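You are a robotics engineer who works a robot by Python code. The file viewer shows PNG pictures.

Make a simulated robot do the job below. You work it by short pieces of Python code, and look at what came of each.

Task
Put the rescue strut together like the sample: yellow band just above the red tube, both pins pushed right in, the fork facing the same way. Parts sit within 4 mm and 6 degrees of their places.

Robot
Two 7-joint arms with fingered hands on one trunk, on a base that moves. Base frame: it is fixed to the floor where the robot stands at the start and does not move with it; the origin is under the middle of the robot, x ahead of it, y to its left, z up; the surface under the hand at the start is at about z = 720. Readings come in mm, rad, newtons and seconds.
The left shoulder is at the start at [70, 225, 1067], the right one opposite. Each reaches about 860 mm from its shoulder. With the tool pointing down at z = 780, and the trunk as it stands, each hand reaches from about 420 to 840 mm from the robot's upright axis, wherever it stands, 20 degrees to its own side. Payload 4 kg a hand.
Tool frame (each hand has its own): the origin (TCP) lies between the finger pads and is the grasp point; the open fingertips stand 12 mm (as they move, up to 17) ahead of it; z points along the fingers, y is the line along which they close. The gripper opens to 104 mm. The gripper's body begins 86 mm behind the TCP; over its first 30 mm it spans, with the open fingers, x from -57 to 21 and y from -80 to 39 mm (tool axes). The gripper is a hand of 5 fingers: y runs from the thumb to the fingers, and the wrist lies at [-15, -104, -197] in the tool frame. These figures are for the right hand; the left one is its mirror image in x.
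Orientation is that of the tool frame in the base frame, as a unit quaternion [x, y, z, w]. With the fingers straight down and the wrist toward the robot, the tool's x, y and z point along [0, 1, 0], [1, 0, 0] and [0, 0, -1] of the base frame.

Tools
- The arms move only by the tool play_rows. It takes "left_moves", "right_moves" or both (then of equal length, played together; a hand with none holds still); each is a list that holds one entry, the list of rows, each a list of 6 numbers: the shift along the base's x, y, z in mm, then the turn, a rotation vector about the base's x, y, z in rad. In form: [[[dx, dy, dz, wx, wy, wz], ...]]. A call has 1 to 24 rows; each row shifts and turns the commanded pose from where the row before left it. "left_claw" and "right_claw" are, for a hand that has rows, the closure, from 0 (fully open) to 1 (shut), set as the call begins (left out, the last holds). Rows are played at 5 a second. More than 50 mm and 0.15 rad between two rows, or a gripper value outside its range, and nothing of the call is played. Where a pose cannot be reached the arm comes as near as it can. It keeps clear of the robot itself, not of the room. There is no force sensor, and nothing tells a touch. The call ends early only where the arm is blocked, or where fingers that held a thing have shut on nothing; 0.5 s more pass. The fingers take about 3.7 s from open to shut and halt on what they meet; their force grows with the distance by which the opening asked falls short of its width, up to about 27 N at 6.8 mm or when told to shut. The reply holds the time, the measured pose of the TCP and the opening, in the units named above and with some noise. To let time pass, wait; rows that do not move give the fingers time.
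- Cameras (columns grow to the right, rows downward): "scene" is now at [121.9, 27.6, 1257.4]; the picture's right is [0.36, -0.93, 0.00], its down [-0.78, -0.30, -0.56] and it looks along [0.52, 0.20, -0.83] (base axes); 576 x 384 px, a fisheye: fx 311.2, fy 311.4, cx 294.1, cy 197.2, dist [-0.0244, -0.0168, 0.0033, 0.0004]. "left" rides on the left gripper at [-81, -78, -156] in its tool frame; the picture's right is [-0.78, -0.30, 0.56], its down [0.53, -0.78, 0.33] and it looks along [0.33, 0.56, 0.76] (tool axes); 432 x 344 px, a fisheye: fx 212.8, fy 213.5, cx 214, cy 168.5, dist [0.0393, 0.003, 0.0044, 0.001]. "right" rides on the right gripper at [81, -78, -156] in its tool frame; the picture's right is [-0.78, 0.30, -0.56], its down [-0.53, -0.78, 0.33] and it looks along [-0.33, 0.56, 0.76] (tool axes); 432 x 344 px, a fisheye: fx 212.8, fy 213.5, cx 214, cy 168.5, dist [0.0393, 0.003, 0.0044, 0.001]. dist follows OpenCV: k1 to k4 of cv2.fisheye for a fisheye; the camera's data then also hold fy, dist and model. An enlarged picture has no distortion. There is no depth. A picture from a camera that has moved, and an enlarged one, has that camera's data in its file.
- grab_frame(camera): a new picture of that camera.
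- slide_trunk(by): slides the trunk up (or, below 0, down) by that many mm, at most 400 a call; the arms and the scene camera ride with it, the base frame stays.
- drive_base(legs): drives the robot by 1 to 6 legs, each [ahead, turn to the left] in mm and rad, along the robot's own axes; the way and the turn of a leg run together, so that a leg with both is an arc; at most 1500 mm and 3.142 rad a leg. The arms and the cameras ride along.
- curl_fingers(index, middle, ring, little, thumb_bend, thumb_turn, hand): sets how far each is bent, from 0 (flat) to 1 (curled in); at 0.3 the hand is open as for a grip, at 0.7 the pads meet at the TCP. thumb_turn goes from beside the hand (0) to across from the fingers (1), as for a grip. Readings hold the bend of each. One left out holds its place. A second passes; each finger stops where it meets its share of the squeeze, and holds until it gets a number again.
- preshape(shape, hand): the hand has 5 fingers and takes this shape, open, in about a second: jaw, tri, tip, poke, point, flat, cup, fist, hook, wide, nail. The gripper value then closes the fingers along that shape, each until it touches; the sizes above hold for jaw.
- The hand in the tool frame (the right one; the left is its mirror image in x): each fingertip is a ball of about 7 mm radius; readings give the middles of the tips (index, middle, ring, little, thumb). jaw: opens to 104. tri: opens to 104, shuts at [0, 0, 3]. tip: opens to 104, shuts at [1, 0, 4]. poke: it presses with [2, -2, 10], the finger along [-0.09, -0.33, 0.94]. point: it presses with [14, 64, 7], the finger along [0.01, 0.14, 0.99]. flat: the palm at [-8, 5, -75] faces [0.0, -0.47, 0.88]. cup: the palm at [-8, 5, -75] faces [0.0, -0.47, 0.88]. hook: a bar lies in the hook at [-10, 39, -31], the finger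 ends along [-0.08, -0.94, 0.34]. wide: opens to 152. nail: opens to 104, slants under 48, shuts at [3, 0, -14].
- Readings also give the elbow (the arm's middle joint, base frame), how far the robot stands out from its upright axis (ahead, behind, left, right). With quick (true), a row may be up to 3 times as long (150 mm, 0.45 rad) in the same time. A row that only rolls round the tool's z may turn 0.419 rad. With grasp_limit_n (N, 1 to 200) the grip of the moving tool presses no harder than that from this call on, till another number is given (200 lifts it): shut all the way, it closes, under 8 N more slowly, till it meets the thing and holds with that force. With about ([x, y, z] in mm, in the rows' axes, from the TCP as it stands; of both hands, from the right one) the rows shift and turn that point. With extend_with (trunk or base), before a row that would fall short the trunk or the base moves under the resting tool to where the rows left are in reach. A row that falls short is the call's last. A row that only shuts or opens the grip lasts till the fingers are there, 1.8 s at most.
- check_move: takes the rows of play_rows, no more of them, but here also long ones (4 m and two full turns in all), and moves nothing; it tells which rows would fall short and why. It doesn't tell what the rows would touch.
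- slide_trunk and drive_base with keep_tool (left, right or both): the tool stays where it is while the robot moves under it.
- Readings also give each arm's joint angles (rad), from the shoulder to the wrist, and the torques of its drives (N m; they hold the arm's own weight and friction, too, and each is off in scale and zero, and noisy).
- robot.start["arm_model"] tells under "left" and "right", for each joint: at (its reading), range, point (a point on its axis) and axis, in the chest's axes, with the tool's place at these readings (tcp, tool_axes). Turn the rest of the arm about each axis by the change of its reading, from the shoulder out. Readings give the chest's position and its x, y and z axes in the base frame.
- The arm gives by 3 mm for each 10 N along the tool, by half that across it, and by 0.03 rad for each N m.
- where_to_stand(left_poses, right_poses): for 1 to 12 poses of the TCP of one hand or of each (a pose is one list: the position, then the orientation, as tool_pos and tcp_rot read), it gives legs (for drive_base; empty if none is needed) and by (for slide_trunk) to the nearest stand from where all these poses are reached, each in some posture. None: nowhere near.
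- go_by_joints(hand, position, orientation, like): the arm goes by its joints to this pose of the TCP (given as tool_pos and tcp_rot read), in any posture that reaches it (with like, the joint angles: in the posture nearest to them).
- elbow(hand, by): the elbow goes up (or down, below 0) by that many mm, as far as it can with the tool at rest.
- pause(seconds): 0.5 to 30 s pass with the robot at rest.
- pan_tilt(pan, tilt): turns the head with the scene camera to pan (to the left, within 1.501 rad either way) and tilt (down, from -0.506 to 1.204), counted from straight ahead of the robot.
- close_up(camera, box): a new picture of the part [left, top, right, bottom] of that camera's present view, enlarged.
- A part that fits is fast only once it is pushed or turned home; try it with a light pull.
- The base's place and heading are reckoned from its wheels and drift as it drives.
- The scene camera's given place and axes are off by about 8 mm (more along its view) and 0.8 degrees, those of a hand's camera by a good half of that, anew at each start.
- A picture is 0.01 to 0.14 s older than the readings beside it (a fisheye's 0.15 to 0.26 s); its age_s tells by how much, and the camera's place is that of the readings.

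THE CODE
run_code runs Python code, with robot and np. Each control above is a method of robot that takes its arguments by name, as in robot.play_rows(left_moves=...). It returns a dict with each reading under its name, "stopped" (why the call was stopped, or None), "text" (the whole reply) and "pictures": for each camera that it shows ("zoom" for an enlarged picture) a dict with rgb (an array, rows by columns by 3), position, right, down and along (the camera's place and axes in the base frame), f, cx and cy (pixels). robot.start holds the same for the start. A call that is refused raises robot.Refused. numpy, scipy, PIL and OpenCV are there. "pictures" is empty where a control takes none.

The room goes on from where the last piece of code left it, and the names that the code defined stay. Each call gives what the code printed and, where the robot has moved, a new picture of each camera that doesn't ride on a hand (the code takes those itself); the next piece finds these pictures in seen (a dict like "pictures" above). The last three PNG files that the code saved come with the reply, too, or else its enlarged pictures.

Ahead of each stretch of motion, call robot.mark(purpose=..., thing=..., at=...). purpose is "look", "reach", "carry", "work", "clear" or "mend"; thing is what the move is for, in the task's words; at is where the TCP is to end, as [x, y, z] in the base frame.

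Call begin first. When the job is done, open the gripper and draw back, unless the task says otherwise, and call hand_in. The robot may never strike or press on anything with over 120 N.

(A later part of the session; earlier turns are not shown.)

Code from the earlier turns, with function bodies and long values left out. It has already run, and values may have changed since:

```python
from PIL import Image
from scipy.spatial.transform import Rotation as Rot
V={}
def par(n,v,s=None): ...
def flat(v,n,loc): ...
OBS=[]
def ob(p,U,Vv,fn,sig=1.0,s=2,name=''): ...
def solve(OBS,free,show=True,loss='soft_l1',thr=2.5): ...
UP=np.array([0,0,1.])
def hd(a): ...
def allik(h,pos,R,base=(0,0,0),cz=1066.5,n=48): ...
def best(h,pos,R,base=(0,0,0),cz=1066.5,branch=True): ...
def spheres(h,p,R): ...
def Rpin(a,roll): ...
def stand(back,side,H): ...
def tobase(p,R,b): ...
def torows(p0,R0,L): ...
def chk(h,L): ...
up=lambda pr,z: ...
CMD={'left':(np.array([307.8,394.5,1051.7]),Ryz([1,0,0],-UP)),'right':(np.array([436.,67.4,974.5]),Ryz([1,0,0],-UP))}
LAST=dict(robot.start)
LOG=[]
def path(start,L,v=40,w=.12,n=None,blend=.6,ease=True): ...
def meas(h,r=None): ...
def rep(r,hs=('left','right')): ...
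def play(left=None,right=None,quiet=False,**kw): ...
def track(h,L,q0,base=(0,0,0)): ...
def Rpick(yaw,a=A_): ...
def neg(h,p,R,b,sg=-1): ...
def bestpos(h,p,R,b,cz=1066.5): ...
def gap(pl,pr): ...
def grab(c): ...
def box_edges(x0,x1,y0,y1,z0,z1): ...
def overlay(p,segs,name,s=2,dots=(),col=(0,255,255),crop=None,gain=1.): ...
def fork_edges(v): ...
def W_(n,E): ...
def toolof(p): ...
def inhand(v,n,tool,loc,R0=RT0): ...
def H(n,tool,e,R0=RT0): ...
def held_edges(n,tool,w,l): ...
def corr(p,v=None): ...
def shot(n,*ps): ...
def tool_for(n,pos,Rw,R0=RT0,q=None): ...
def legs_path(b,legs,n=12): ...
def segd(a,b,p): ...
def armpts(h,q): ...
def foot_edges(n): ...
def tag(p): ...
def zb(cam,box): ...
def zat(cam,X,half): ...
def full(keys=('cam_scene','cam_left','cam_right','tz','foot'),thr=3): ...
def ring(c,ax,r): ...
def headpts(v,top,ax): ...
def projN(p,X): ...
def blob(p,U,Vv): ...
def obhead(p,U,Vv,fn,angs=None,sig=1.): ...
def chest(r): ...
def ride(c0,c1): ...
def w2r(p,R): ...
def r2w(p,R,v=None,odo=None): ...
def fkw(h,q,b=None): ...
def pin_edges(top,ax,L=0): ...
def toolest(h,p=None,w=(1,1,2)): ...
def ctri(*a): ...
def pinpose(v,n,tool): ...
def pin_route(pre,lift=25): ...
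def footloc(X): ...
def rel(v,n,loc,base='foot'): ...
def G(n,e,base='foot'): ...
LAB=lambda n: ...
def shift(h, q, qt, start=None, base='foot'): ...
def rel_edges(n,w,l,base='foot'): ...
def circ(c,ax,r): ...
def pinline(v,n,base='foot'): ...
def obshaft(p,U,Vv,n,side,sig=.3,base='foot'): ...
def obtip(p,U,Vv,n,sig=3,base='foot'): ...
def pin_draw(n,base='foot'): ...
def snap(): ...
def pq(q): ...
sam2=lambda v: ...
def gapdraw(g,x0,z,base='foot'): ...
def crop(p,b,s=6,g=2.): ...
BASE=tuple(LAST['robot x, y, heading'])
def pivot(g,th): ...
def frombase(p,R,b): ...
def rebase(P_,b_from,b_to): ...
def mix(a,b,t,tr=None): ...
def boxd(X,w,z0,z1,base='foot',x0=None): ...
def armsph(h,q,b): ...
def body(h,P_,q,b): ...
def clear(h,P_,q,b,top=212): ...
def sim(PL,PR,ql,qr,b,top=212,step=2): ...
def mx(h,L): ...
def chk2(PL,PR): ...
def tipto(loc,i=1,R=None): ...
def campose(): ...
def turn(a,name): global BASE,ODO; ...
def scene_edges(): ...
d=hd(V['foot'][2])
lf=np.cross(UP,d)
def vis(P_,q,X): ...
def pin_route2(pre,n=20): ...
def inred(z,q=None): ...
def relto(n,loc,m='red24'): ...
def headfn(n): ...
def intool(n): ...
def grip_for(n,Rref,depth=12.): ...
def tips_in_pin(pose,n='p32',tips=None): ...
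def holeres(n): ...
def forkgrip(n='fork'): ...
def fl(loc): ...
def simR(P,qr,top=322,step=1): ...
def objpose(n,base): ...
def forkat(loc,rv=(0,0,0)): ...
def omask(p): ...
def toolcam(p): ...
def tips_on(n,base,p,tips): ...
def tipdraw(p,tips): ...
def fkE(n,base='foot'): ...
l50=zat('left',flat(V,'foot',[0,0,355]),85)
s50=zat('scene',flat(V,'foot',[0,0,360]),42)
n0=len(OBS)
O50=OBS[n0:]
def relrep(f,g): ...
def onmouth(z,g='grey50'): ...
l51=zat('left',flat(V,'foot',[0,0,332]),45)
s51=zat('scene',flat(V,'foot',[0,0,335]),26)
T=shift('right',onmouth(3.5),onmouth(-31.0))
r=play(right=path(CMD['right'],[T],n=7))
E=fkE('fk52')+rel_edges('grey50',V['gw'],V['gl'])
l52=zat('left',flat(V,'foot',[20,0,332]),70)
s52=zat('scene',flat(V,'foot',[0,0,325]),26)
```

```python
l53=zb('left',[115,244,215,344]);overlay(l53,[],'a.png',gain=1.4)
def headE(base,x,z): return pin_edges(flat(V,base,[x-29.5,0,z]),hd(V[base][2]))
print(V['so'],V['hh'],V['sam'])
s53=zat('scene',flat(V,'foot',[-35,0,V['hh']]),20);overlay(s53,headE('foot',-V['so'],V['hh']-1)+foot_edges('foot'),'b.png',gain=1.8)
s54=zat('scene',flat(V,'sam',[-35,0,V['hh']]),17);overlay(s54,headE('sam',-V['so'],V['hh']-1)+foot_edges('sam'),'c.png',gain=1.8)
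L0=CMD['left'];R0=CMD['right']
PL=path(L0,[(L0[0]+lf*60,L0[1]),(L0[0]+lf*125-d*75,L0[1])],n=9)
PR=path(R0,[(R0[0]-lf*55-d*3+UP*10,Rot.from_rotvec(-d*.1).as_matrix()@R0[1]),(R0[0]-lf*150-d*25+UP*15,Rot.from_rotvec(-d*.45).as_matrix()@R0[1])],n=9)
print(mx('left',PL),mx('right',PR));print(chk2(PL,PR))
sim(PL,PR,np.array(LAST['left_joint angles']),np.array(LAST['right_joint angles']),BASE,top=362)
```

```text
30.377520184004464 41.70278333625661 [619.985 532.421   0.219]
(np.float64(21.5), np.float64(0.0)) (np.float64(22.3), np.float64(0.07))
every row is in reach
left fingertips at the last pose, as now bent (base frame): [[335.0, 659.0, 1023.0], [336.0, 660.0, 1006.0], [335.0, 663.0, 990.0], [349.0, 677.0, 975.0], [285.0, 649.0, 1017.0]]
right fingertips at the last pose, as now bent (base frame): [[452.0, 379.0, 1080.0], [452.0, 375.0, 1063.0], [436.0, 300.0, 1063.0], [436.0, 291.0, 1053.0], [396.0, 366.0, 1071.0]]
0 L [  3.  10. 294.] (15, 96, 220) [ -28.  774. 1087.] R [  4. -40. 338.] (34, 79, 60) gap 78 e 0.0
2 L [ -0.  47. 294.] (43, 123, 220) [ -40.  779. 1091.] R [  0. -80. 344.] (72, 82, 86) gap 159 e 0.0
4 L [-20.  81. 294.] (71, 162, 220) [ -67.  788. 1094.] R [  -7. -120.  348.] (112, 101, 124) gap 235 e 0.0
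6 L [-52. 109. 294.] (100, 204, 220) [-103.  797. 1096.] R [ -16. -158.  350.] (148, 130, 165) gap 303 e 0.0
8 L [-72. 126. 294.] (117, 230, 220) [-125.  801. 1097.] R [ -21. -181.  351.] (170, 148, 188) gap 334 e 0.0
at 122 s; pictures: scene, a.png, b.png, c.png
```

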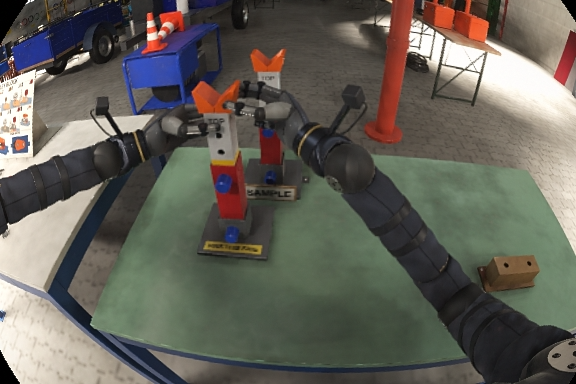

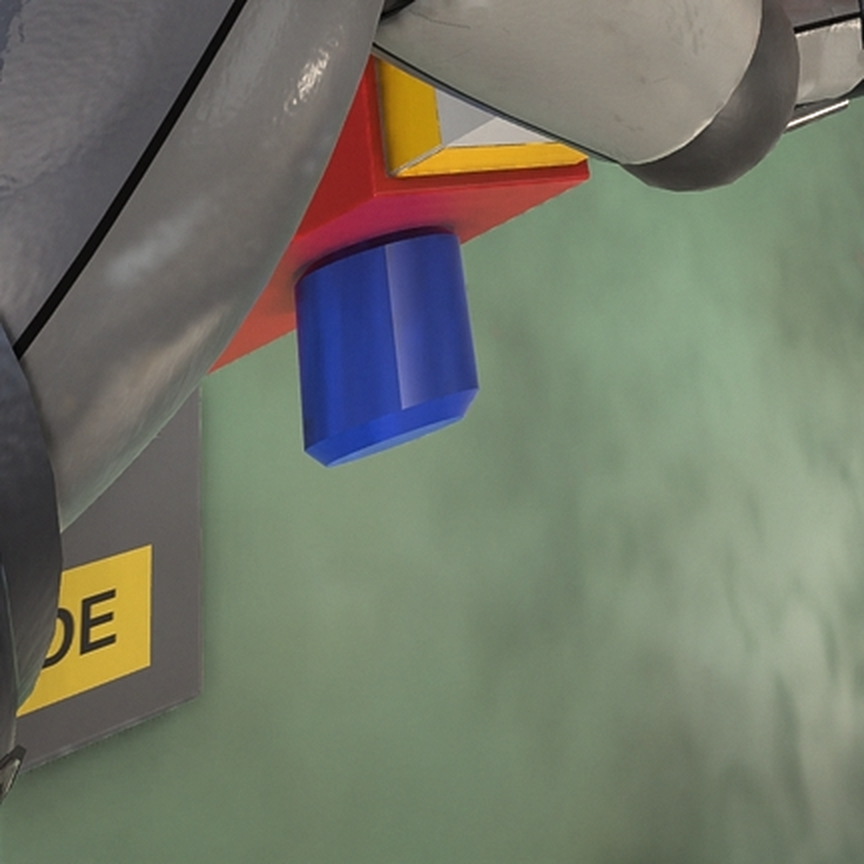

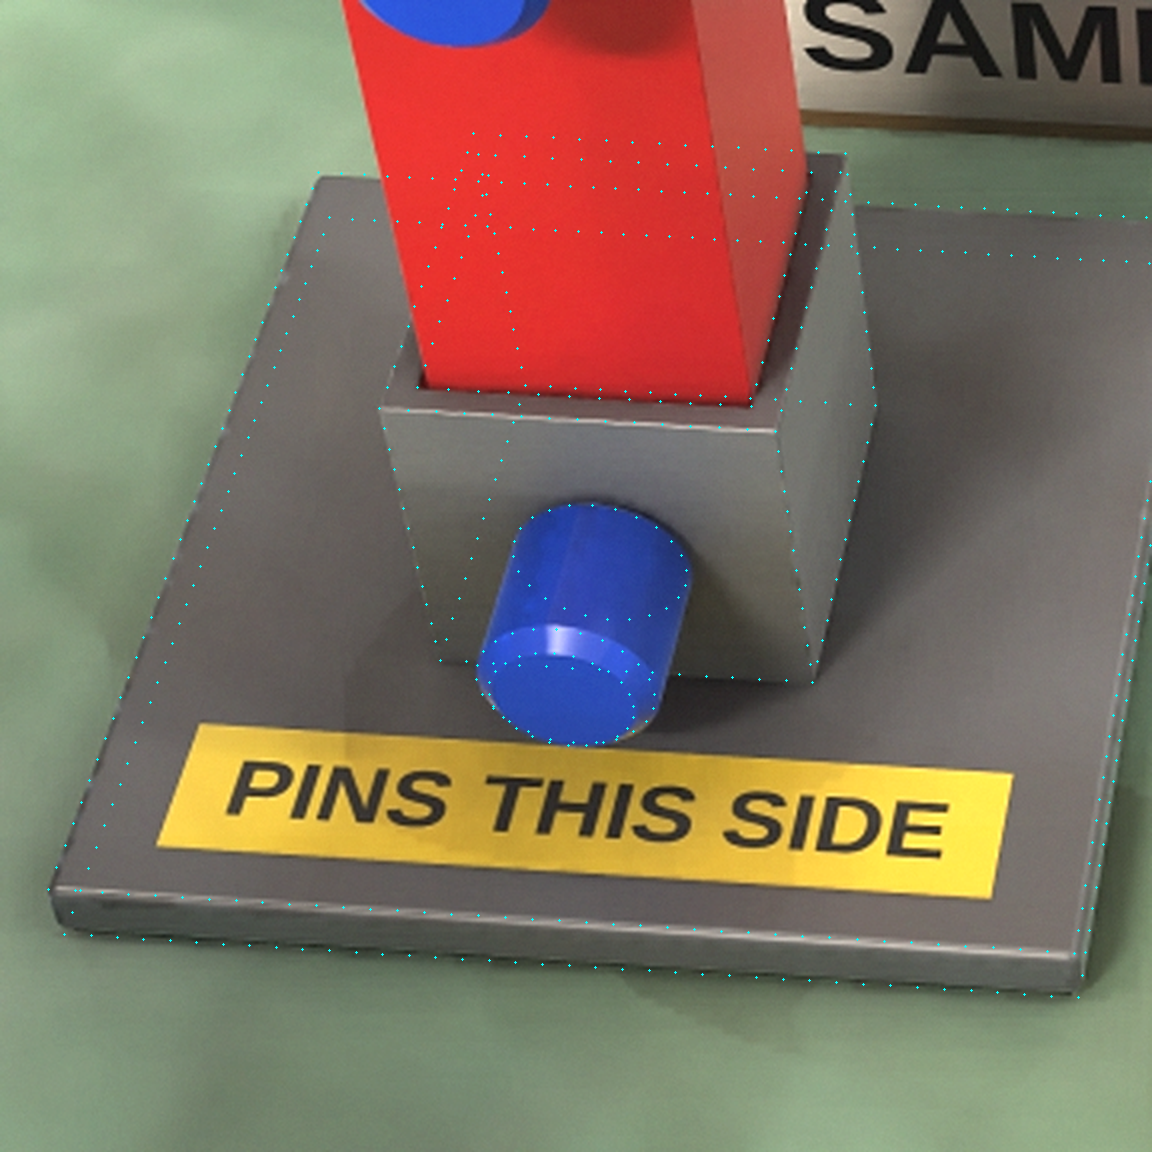

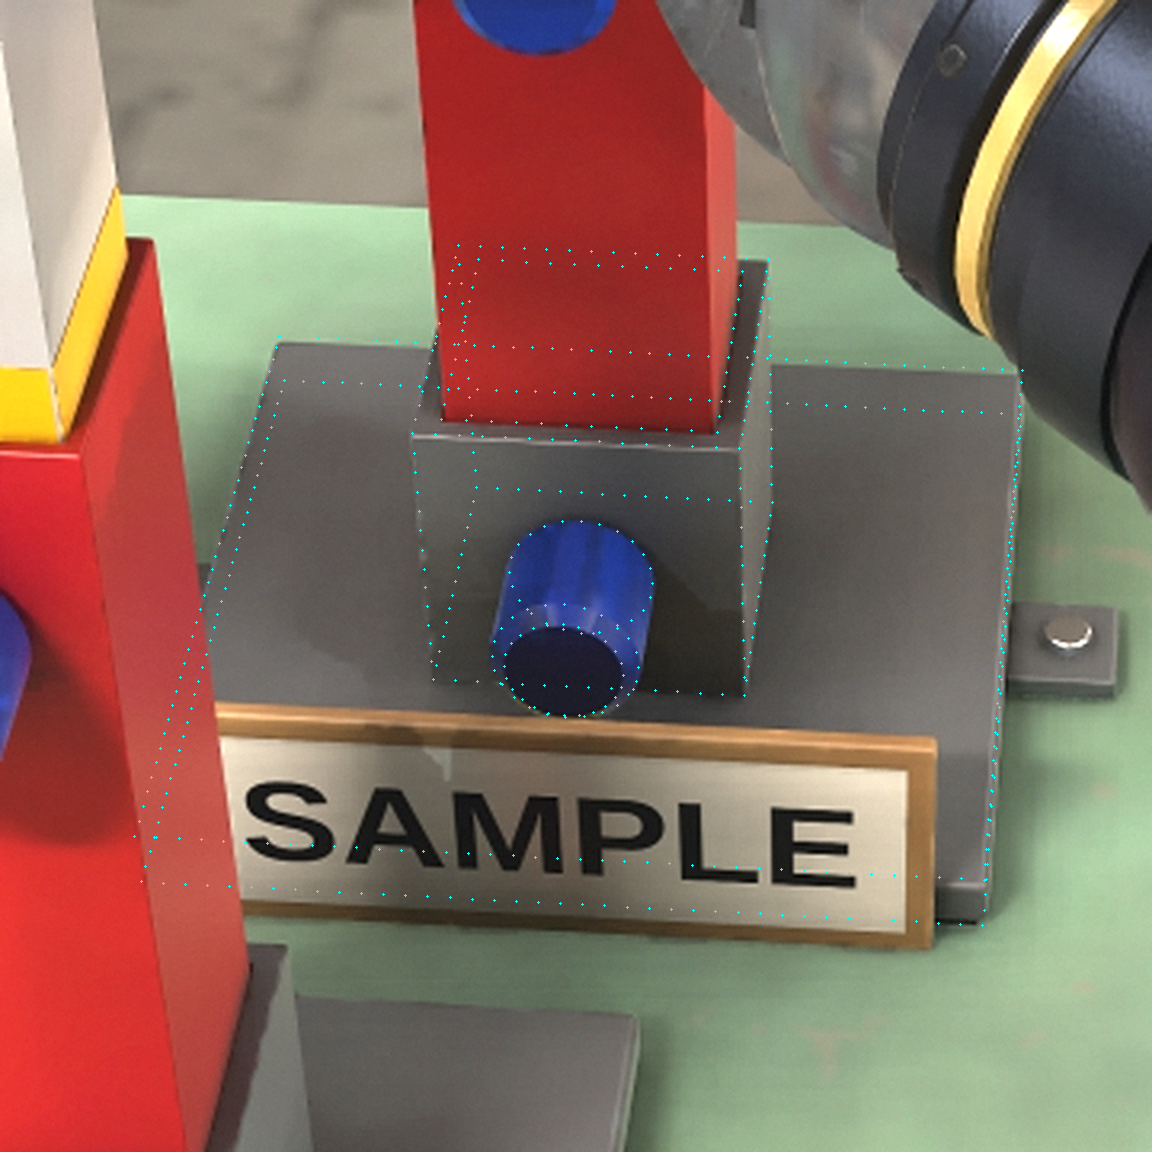

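```python
robot.mark(purpose='clear',thing='fork and grey tube',at=[float(x) for x in PR[-1][0]])
r=play(left=[L0],right=[R0],left_claw=.3,right_claw=.3)
if r['left_opening']>58 and r['right_opening']>58 and not r['stopped']:
    r=play(left=PL,right=PR)
s55=zat('scene',flat(V,'foot',[20,-25,215]),112);overlay(s55,[],'a.png',gain=1.15)
l55=zat('left',flat(V,'foot',[0,0,220]),110);overlay(l55,[],'b.png',gain=1.2)
r55=zat('right',flat(V,'foot',[0,0,250]),110);overlay(r55,[],'c.png',gain=1.2)
```

```text
left t 124.9 pos [ 410.8  551.7 1017.2] err [-1.5  0.4  2.8] [-0.003  0.005  0.003] open 73.5 q [ 1.68  0.76 -1.95  1.49  0.68  0.54  2.5 ]
right t 124.9 pos [ 418.5  520.8 1057.9] err [-1.6  0.7  1.2] [ 0.001 -0.001  0.002] open 73.9 q [ 0.68  0.34 -0.6   1.89 -2.76  0.5  -1.1 ]
left t 127.3 pos [ 310.4  657.8 1016.7] err [-1.8  0.6  2.3] [-0.003  0.005  0.003] open 73.5 q [ 1.79  1.08 -2.09  1.56  0.49  0.78  2.65]
right t 127.3 pos [ 426.7  369.4 1072. ] err [-1.2  1.2  0.3] [ 0.     0.006 -0.004] open 73.9 q [ 0.85  0.96 -0.54  2.14 -2.12  0.78 -1.35]
at 127 s; pictures: scene, a.png, b.png, c.png
```

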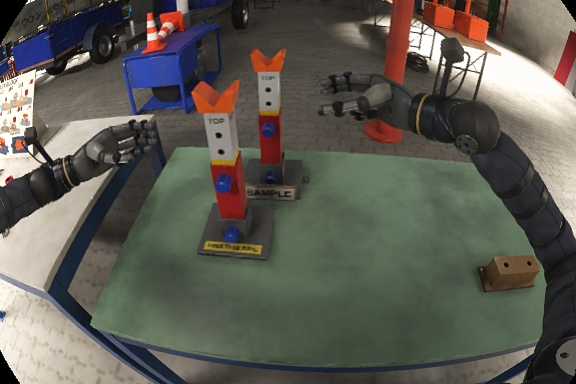

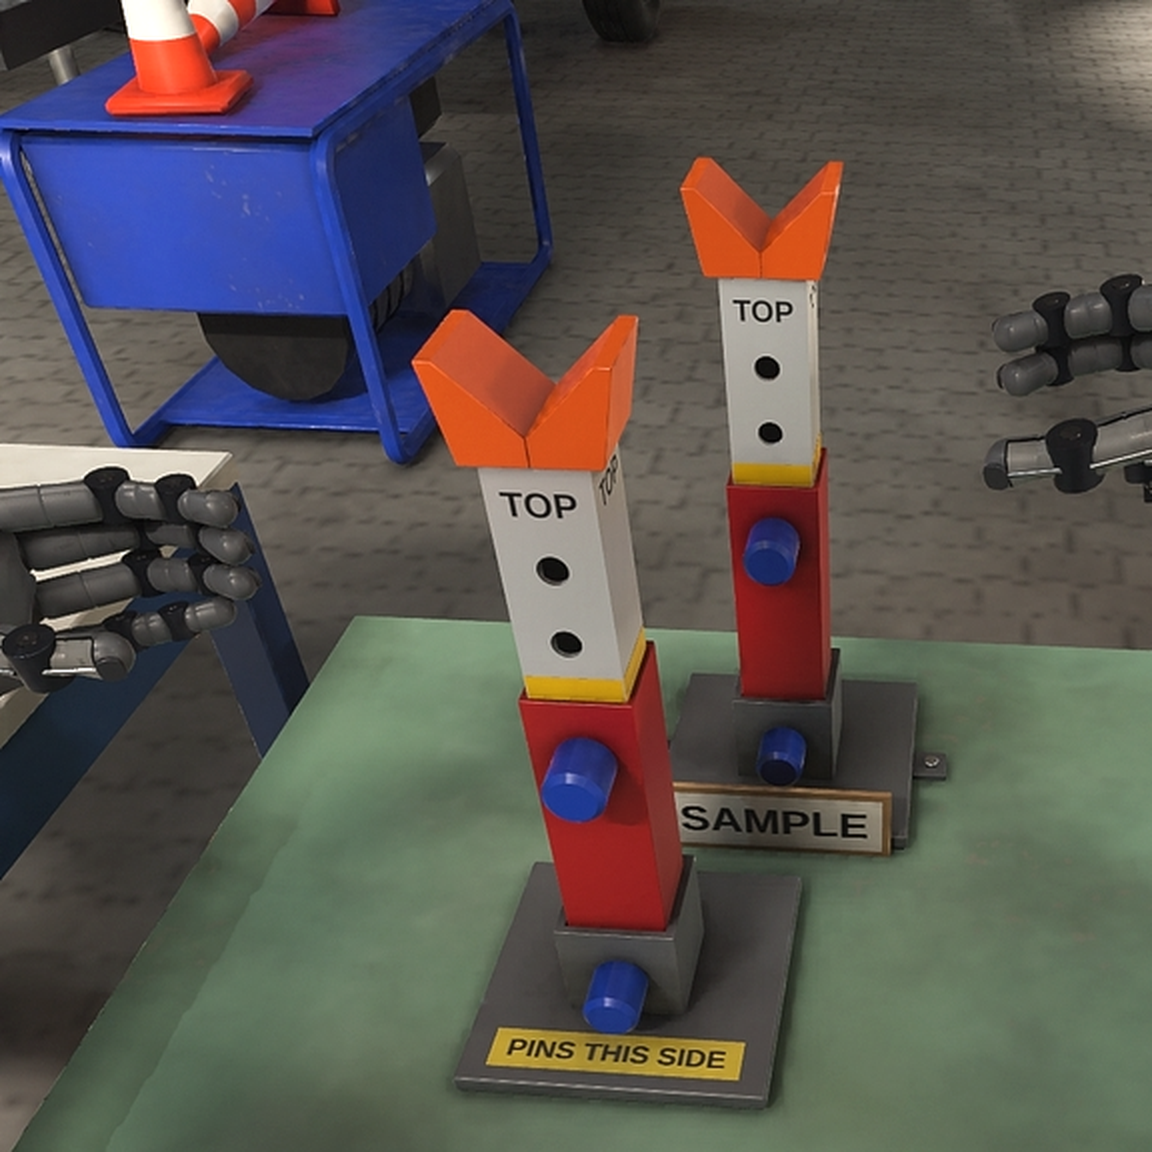

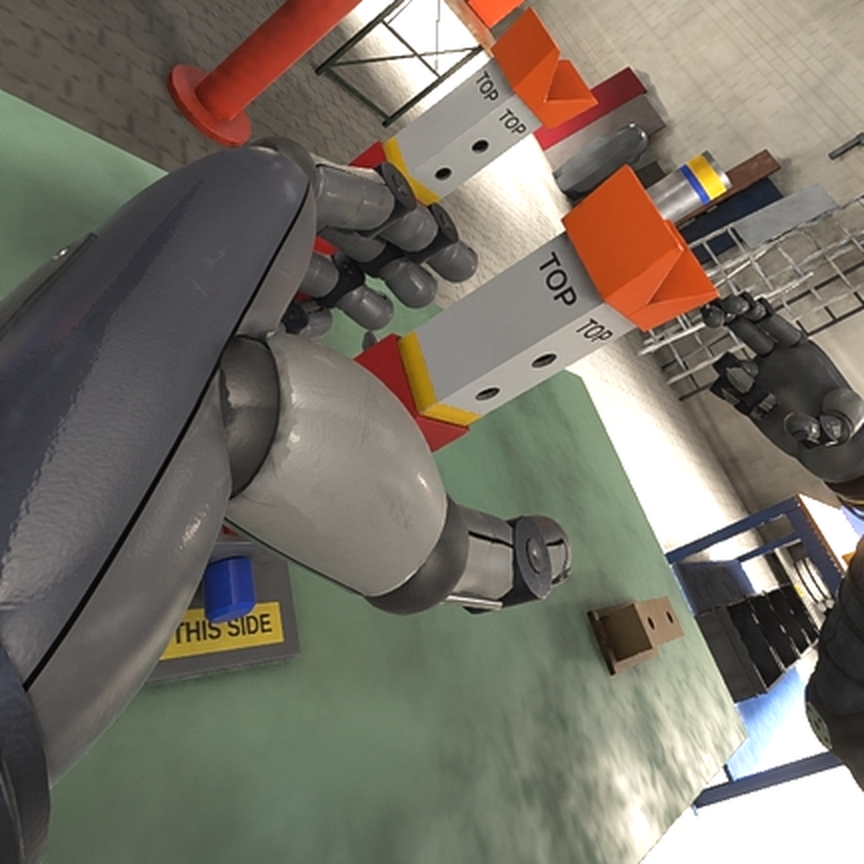

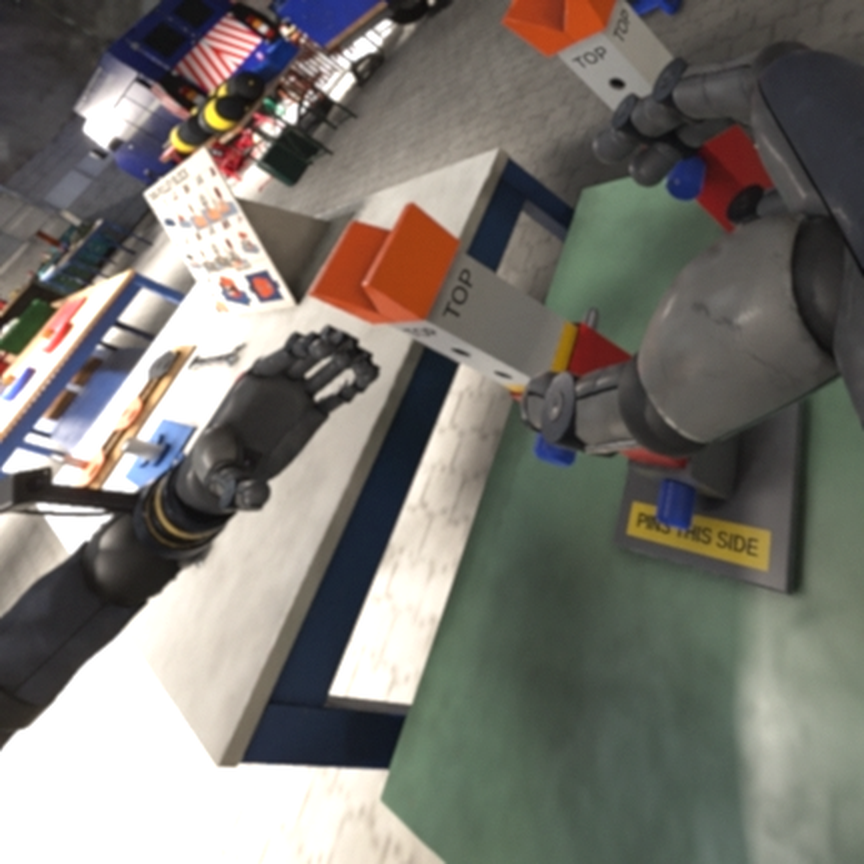

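```python
def tile(names,out,w=560):
    ims=[Image.open(n).resize((w,w),Image.LANCZOS) for n in names];c=2;im=Image.new('RGB',(w*c,w*((len(ims)+1)//c)))
    for i,m in enumerate(ims): im.paste(m,(w*(i%c),w*(i//c)))
    im.save(out)
par('fkN',[0,0,290.5,0,0,np.pi/2]);par('redN',[0,0,V['red29'][2],0,0,0])
import io
def ov(p,E,g):
    overlay(p,E,'t.png',gain=g);return io.BytesIO(open('t.png','rb').read())
A=[ov(zat('scene',flat(V,b,[-35,0,195]),h),headE(b,-V['rw'],181)+rel_edges('redN',V['rw'],V['rl'],b),1.5) for b,h in (('foot',22),('sam',17))]
A+=[ov(zat('scene',flat(V,b,[0,0,335]),h),fkE('fkN',b),1.2) for b,h in (('foot',28),('sam',22))]
B=[ov(zat('right',flat(V,'foot',[-35,0,42]),22),[],2),ov(zat('left',flat(V,'foot',[-35,0,42]),22),[],1.6),ov(zat('right',flat(V,'foot',[0,0,182]),30),pin_draw('p40'),1.5),ov(zb('scene',[0,70,90,160]),[],1)]
tile(A,'a.png',760);tile(B,'b.png',620)
g=grab('right');overlay(g,[],'c.png')
```

```text
at 127 s; pictures: a.png, b.png, c.png
```

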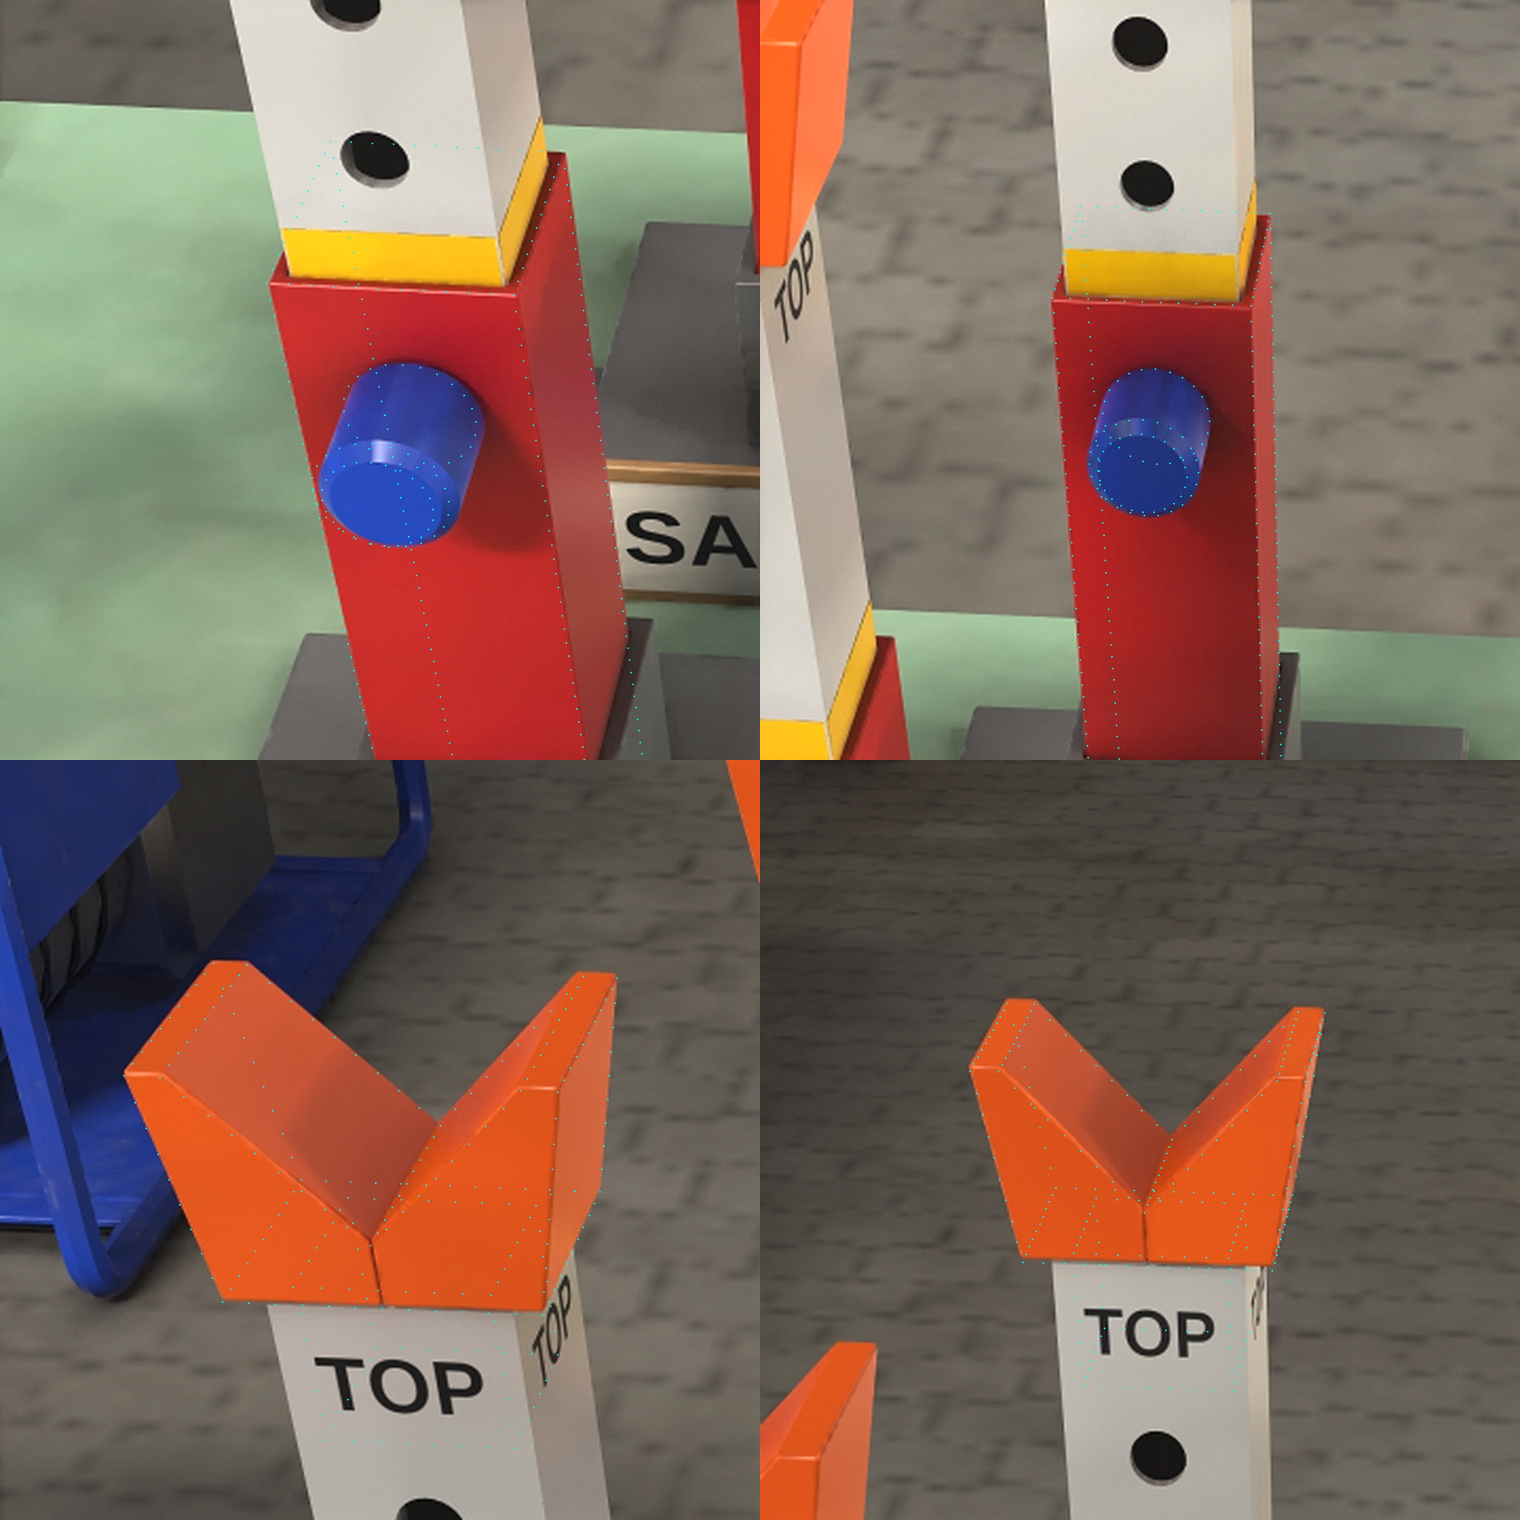

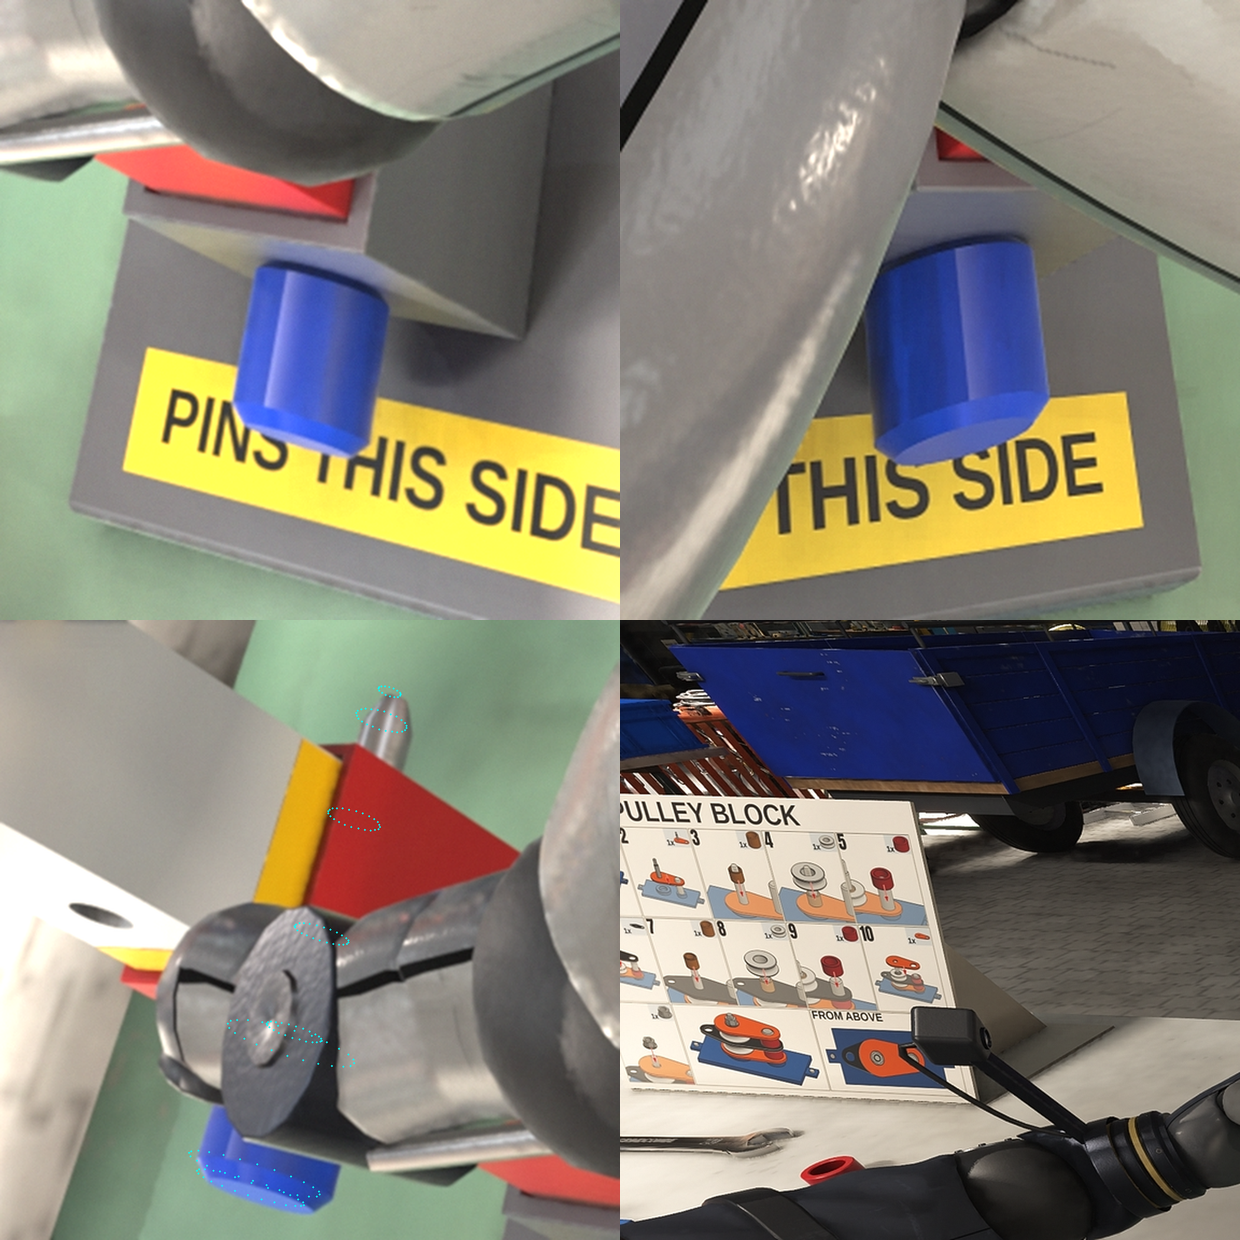

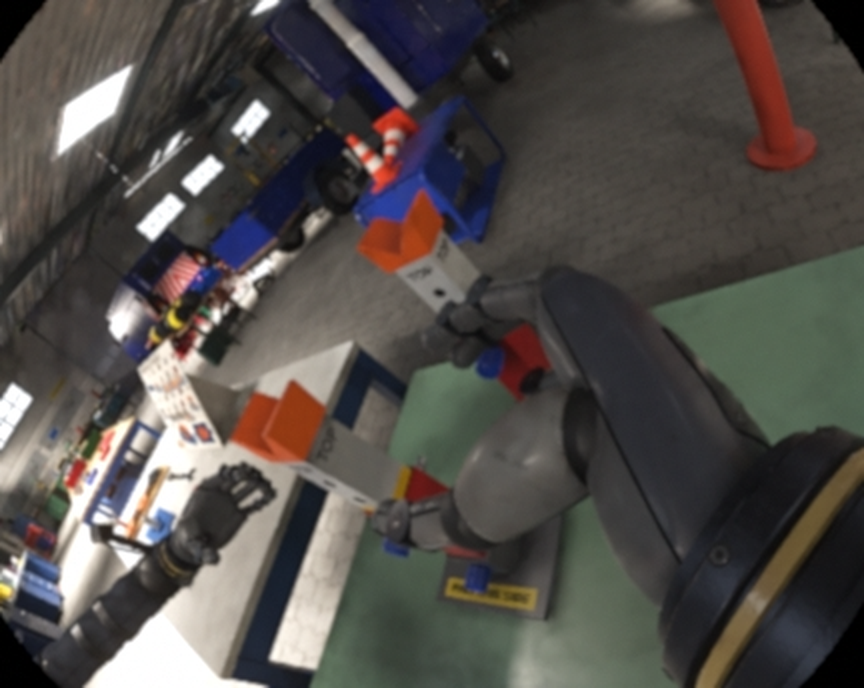

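```python
r56=zat('right',flat(V,'foot',[0,0,182]),30);overlay(r56,pin_draw('p40')+rel_edges('redN',V['rw'],V['rl']),'a.png',gain=1.5)
for b,h,uv in (('foot',22,(600,720)),('sam',17,(590,680))):
    p=zat('scene',flat(V,b,[-35,0,195]),h);par('gapU',[0,0],[10,10])
    fn=lambda v,b=b:(flat(v,b,[-v['rw']-29.5-v['gapU'][0],v['gapU'][1],181]),hd(v[b][2]))
    print(b);solve([obhead(p,*uv,fn)],['gapU'])
```

```text
foot
rms 0.5087886534826198
gapU [-0.621 -1.206] +- [0.168 0.123]
sam
rms 0.39973666004254493
gapU [-0.194  0.2  ] +- [0.263 0.145]
at 127 s; pictures: a.png
```

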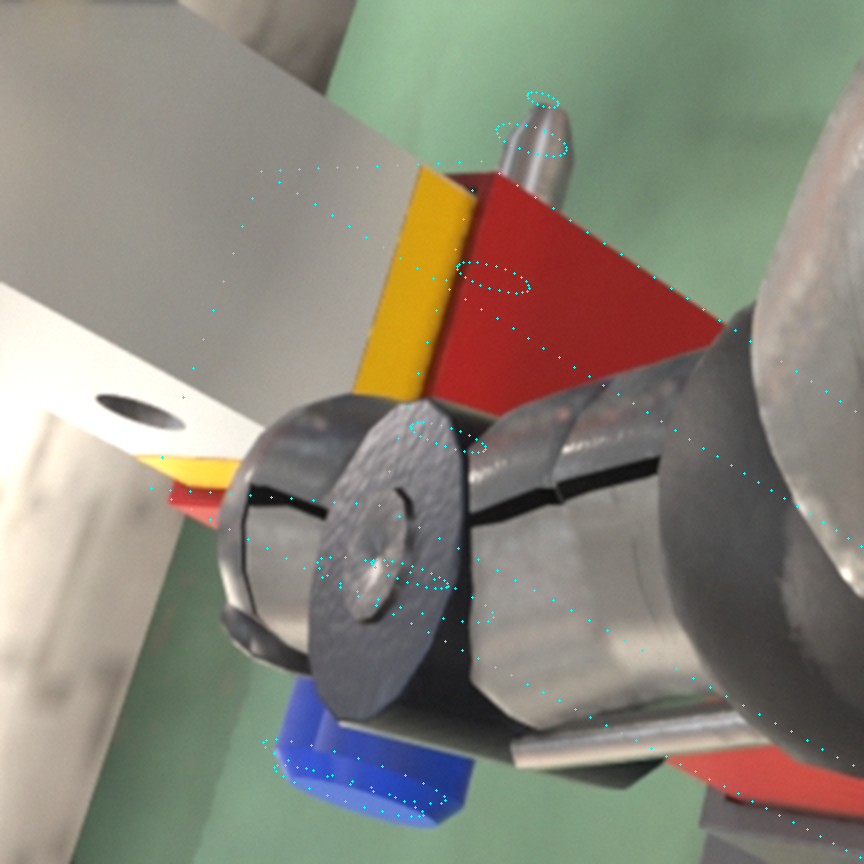

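Request:
hand_in()

```text
Handed in.
```

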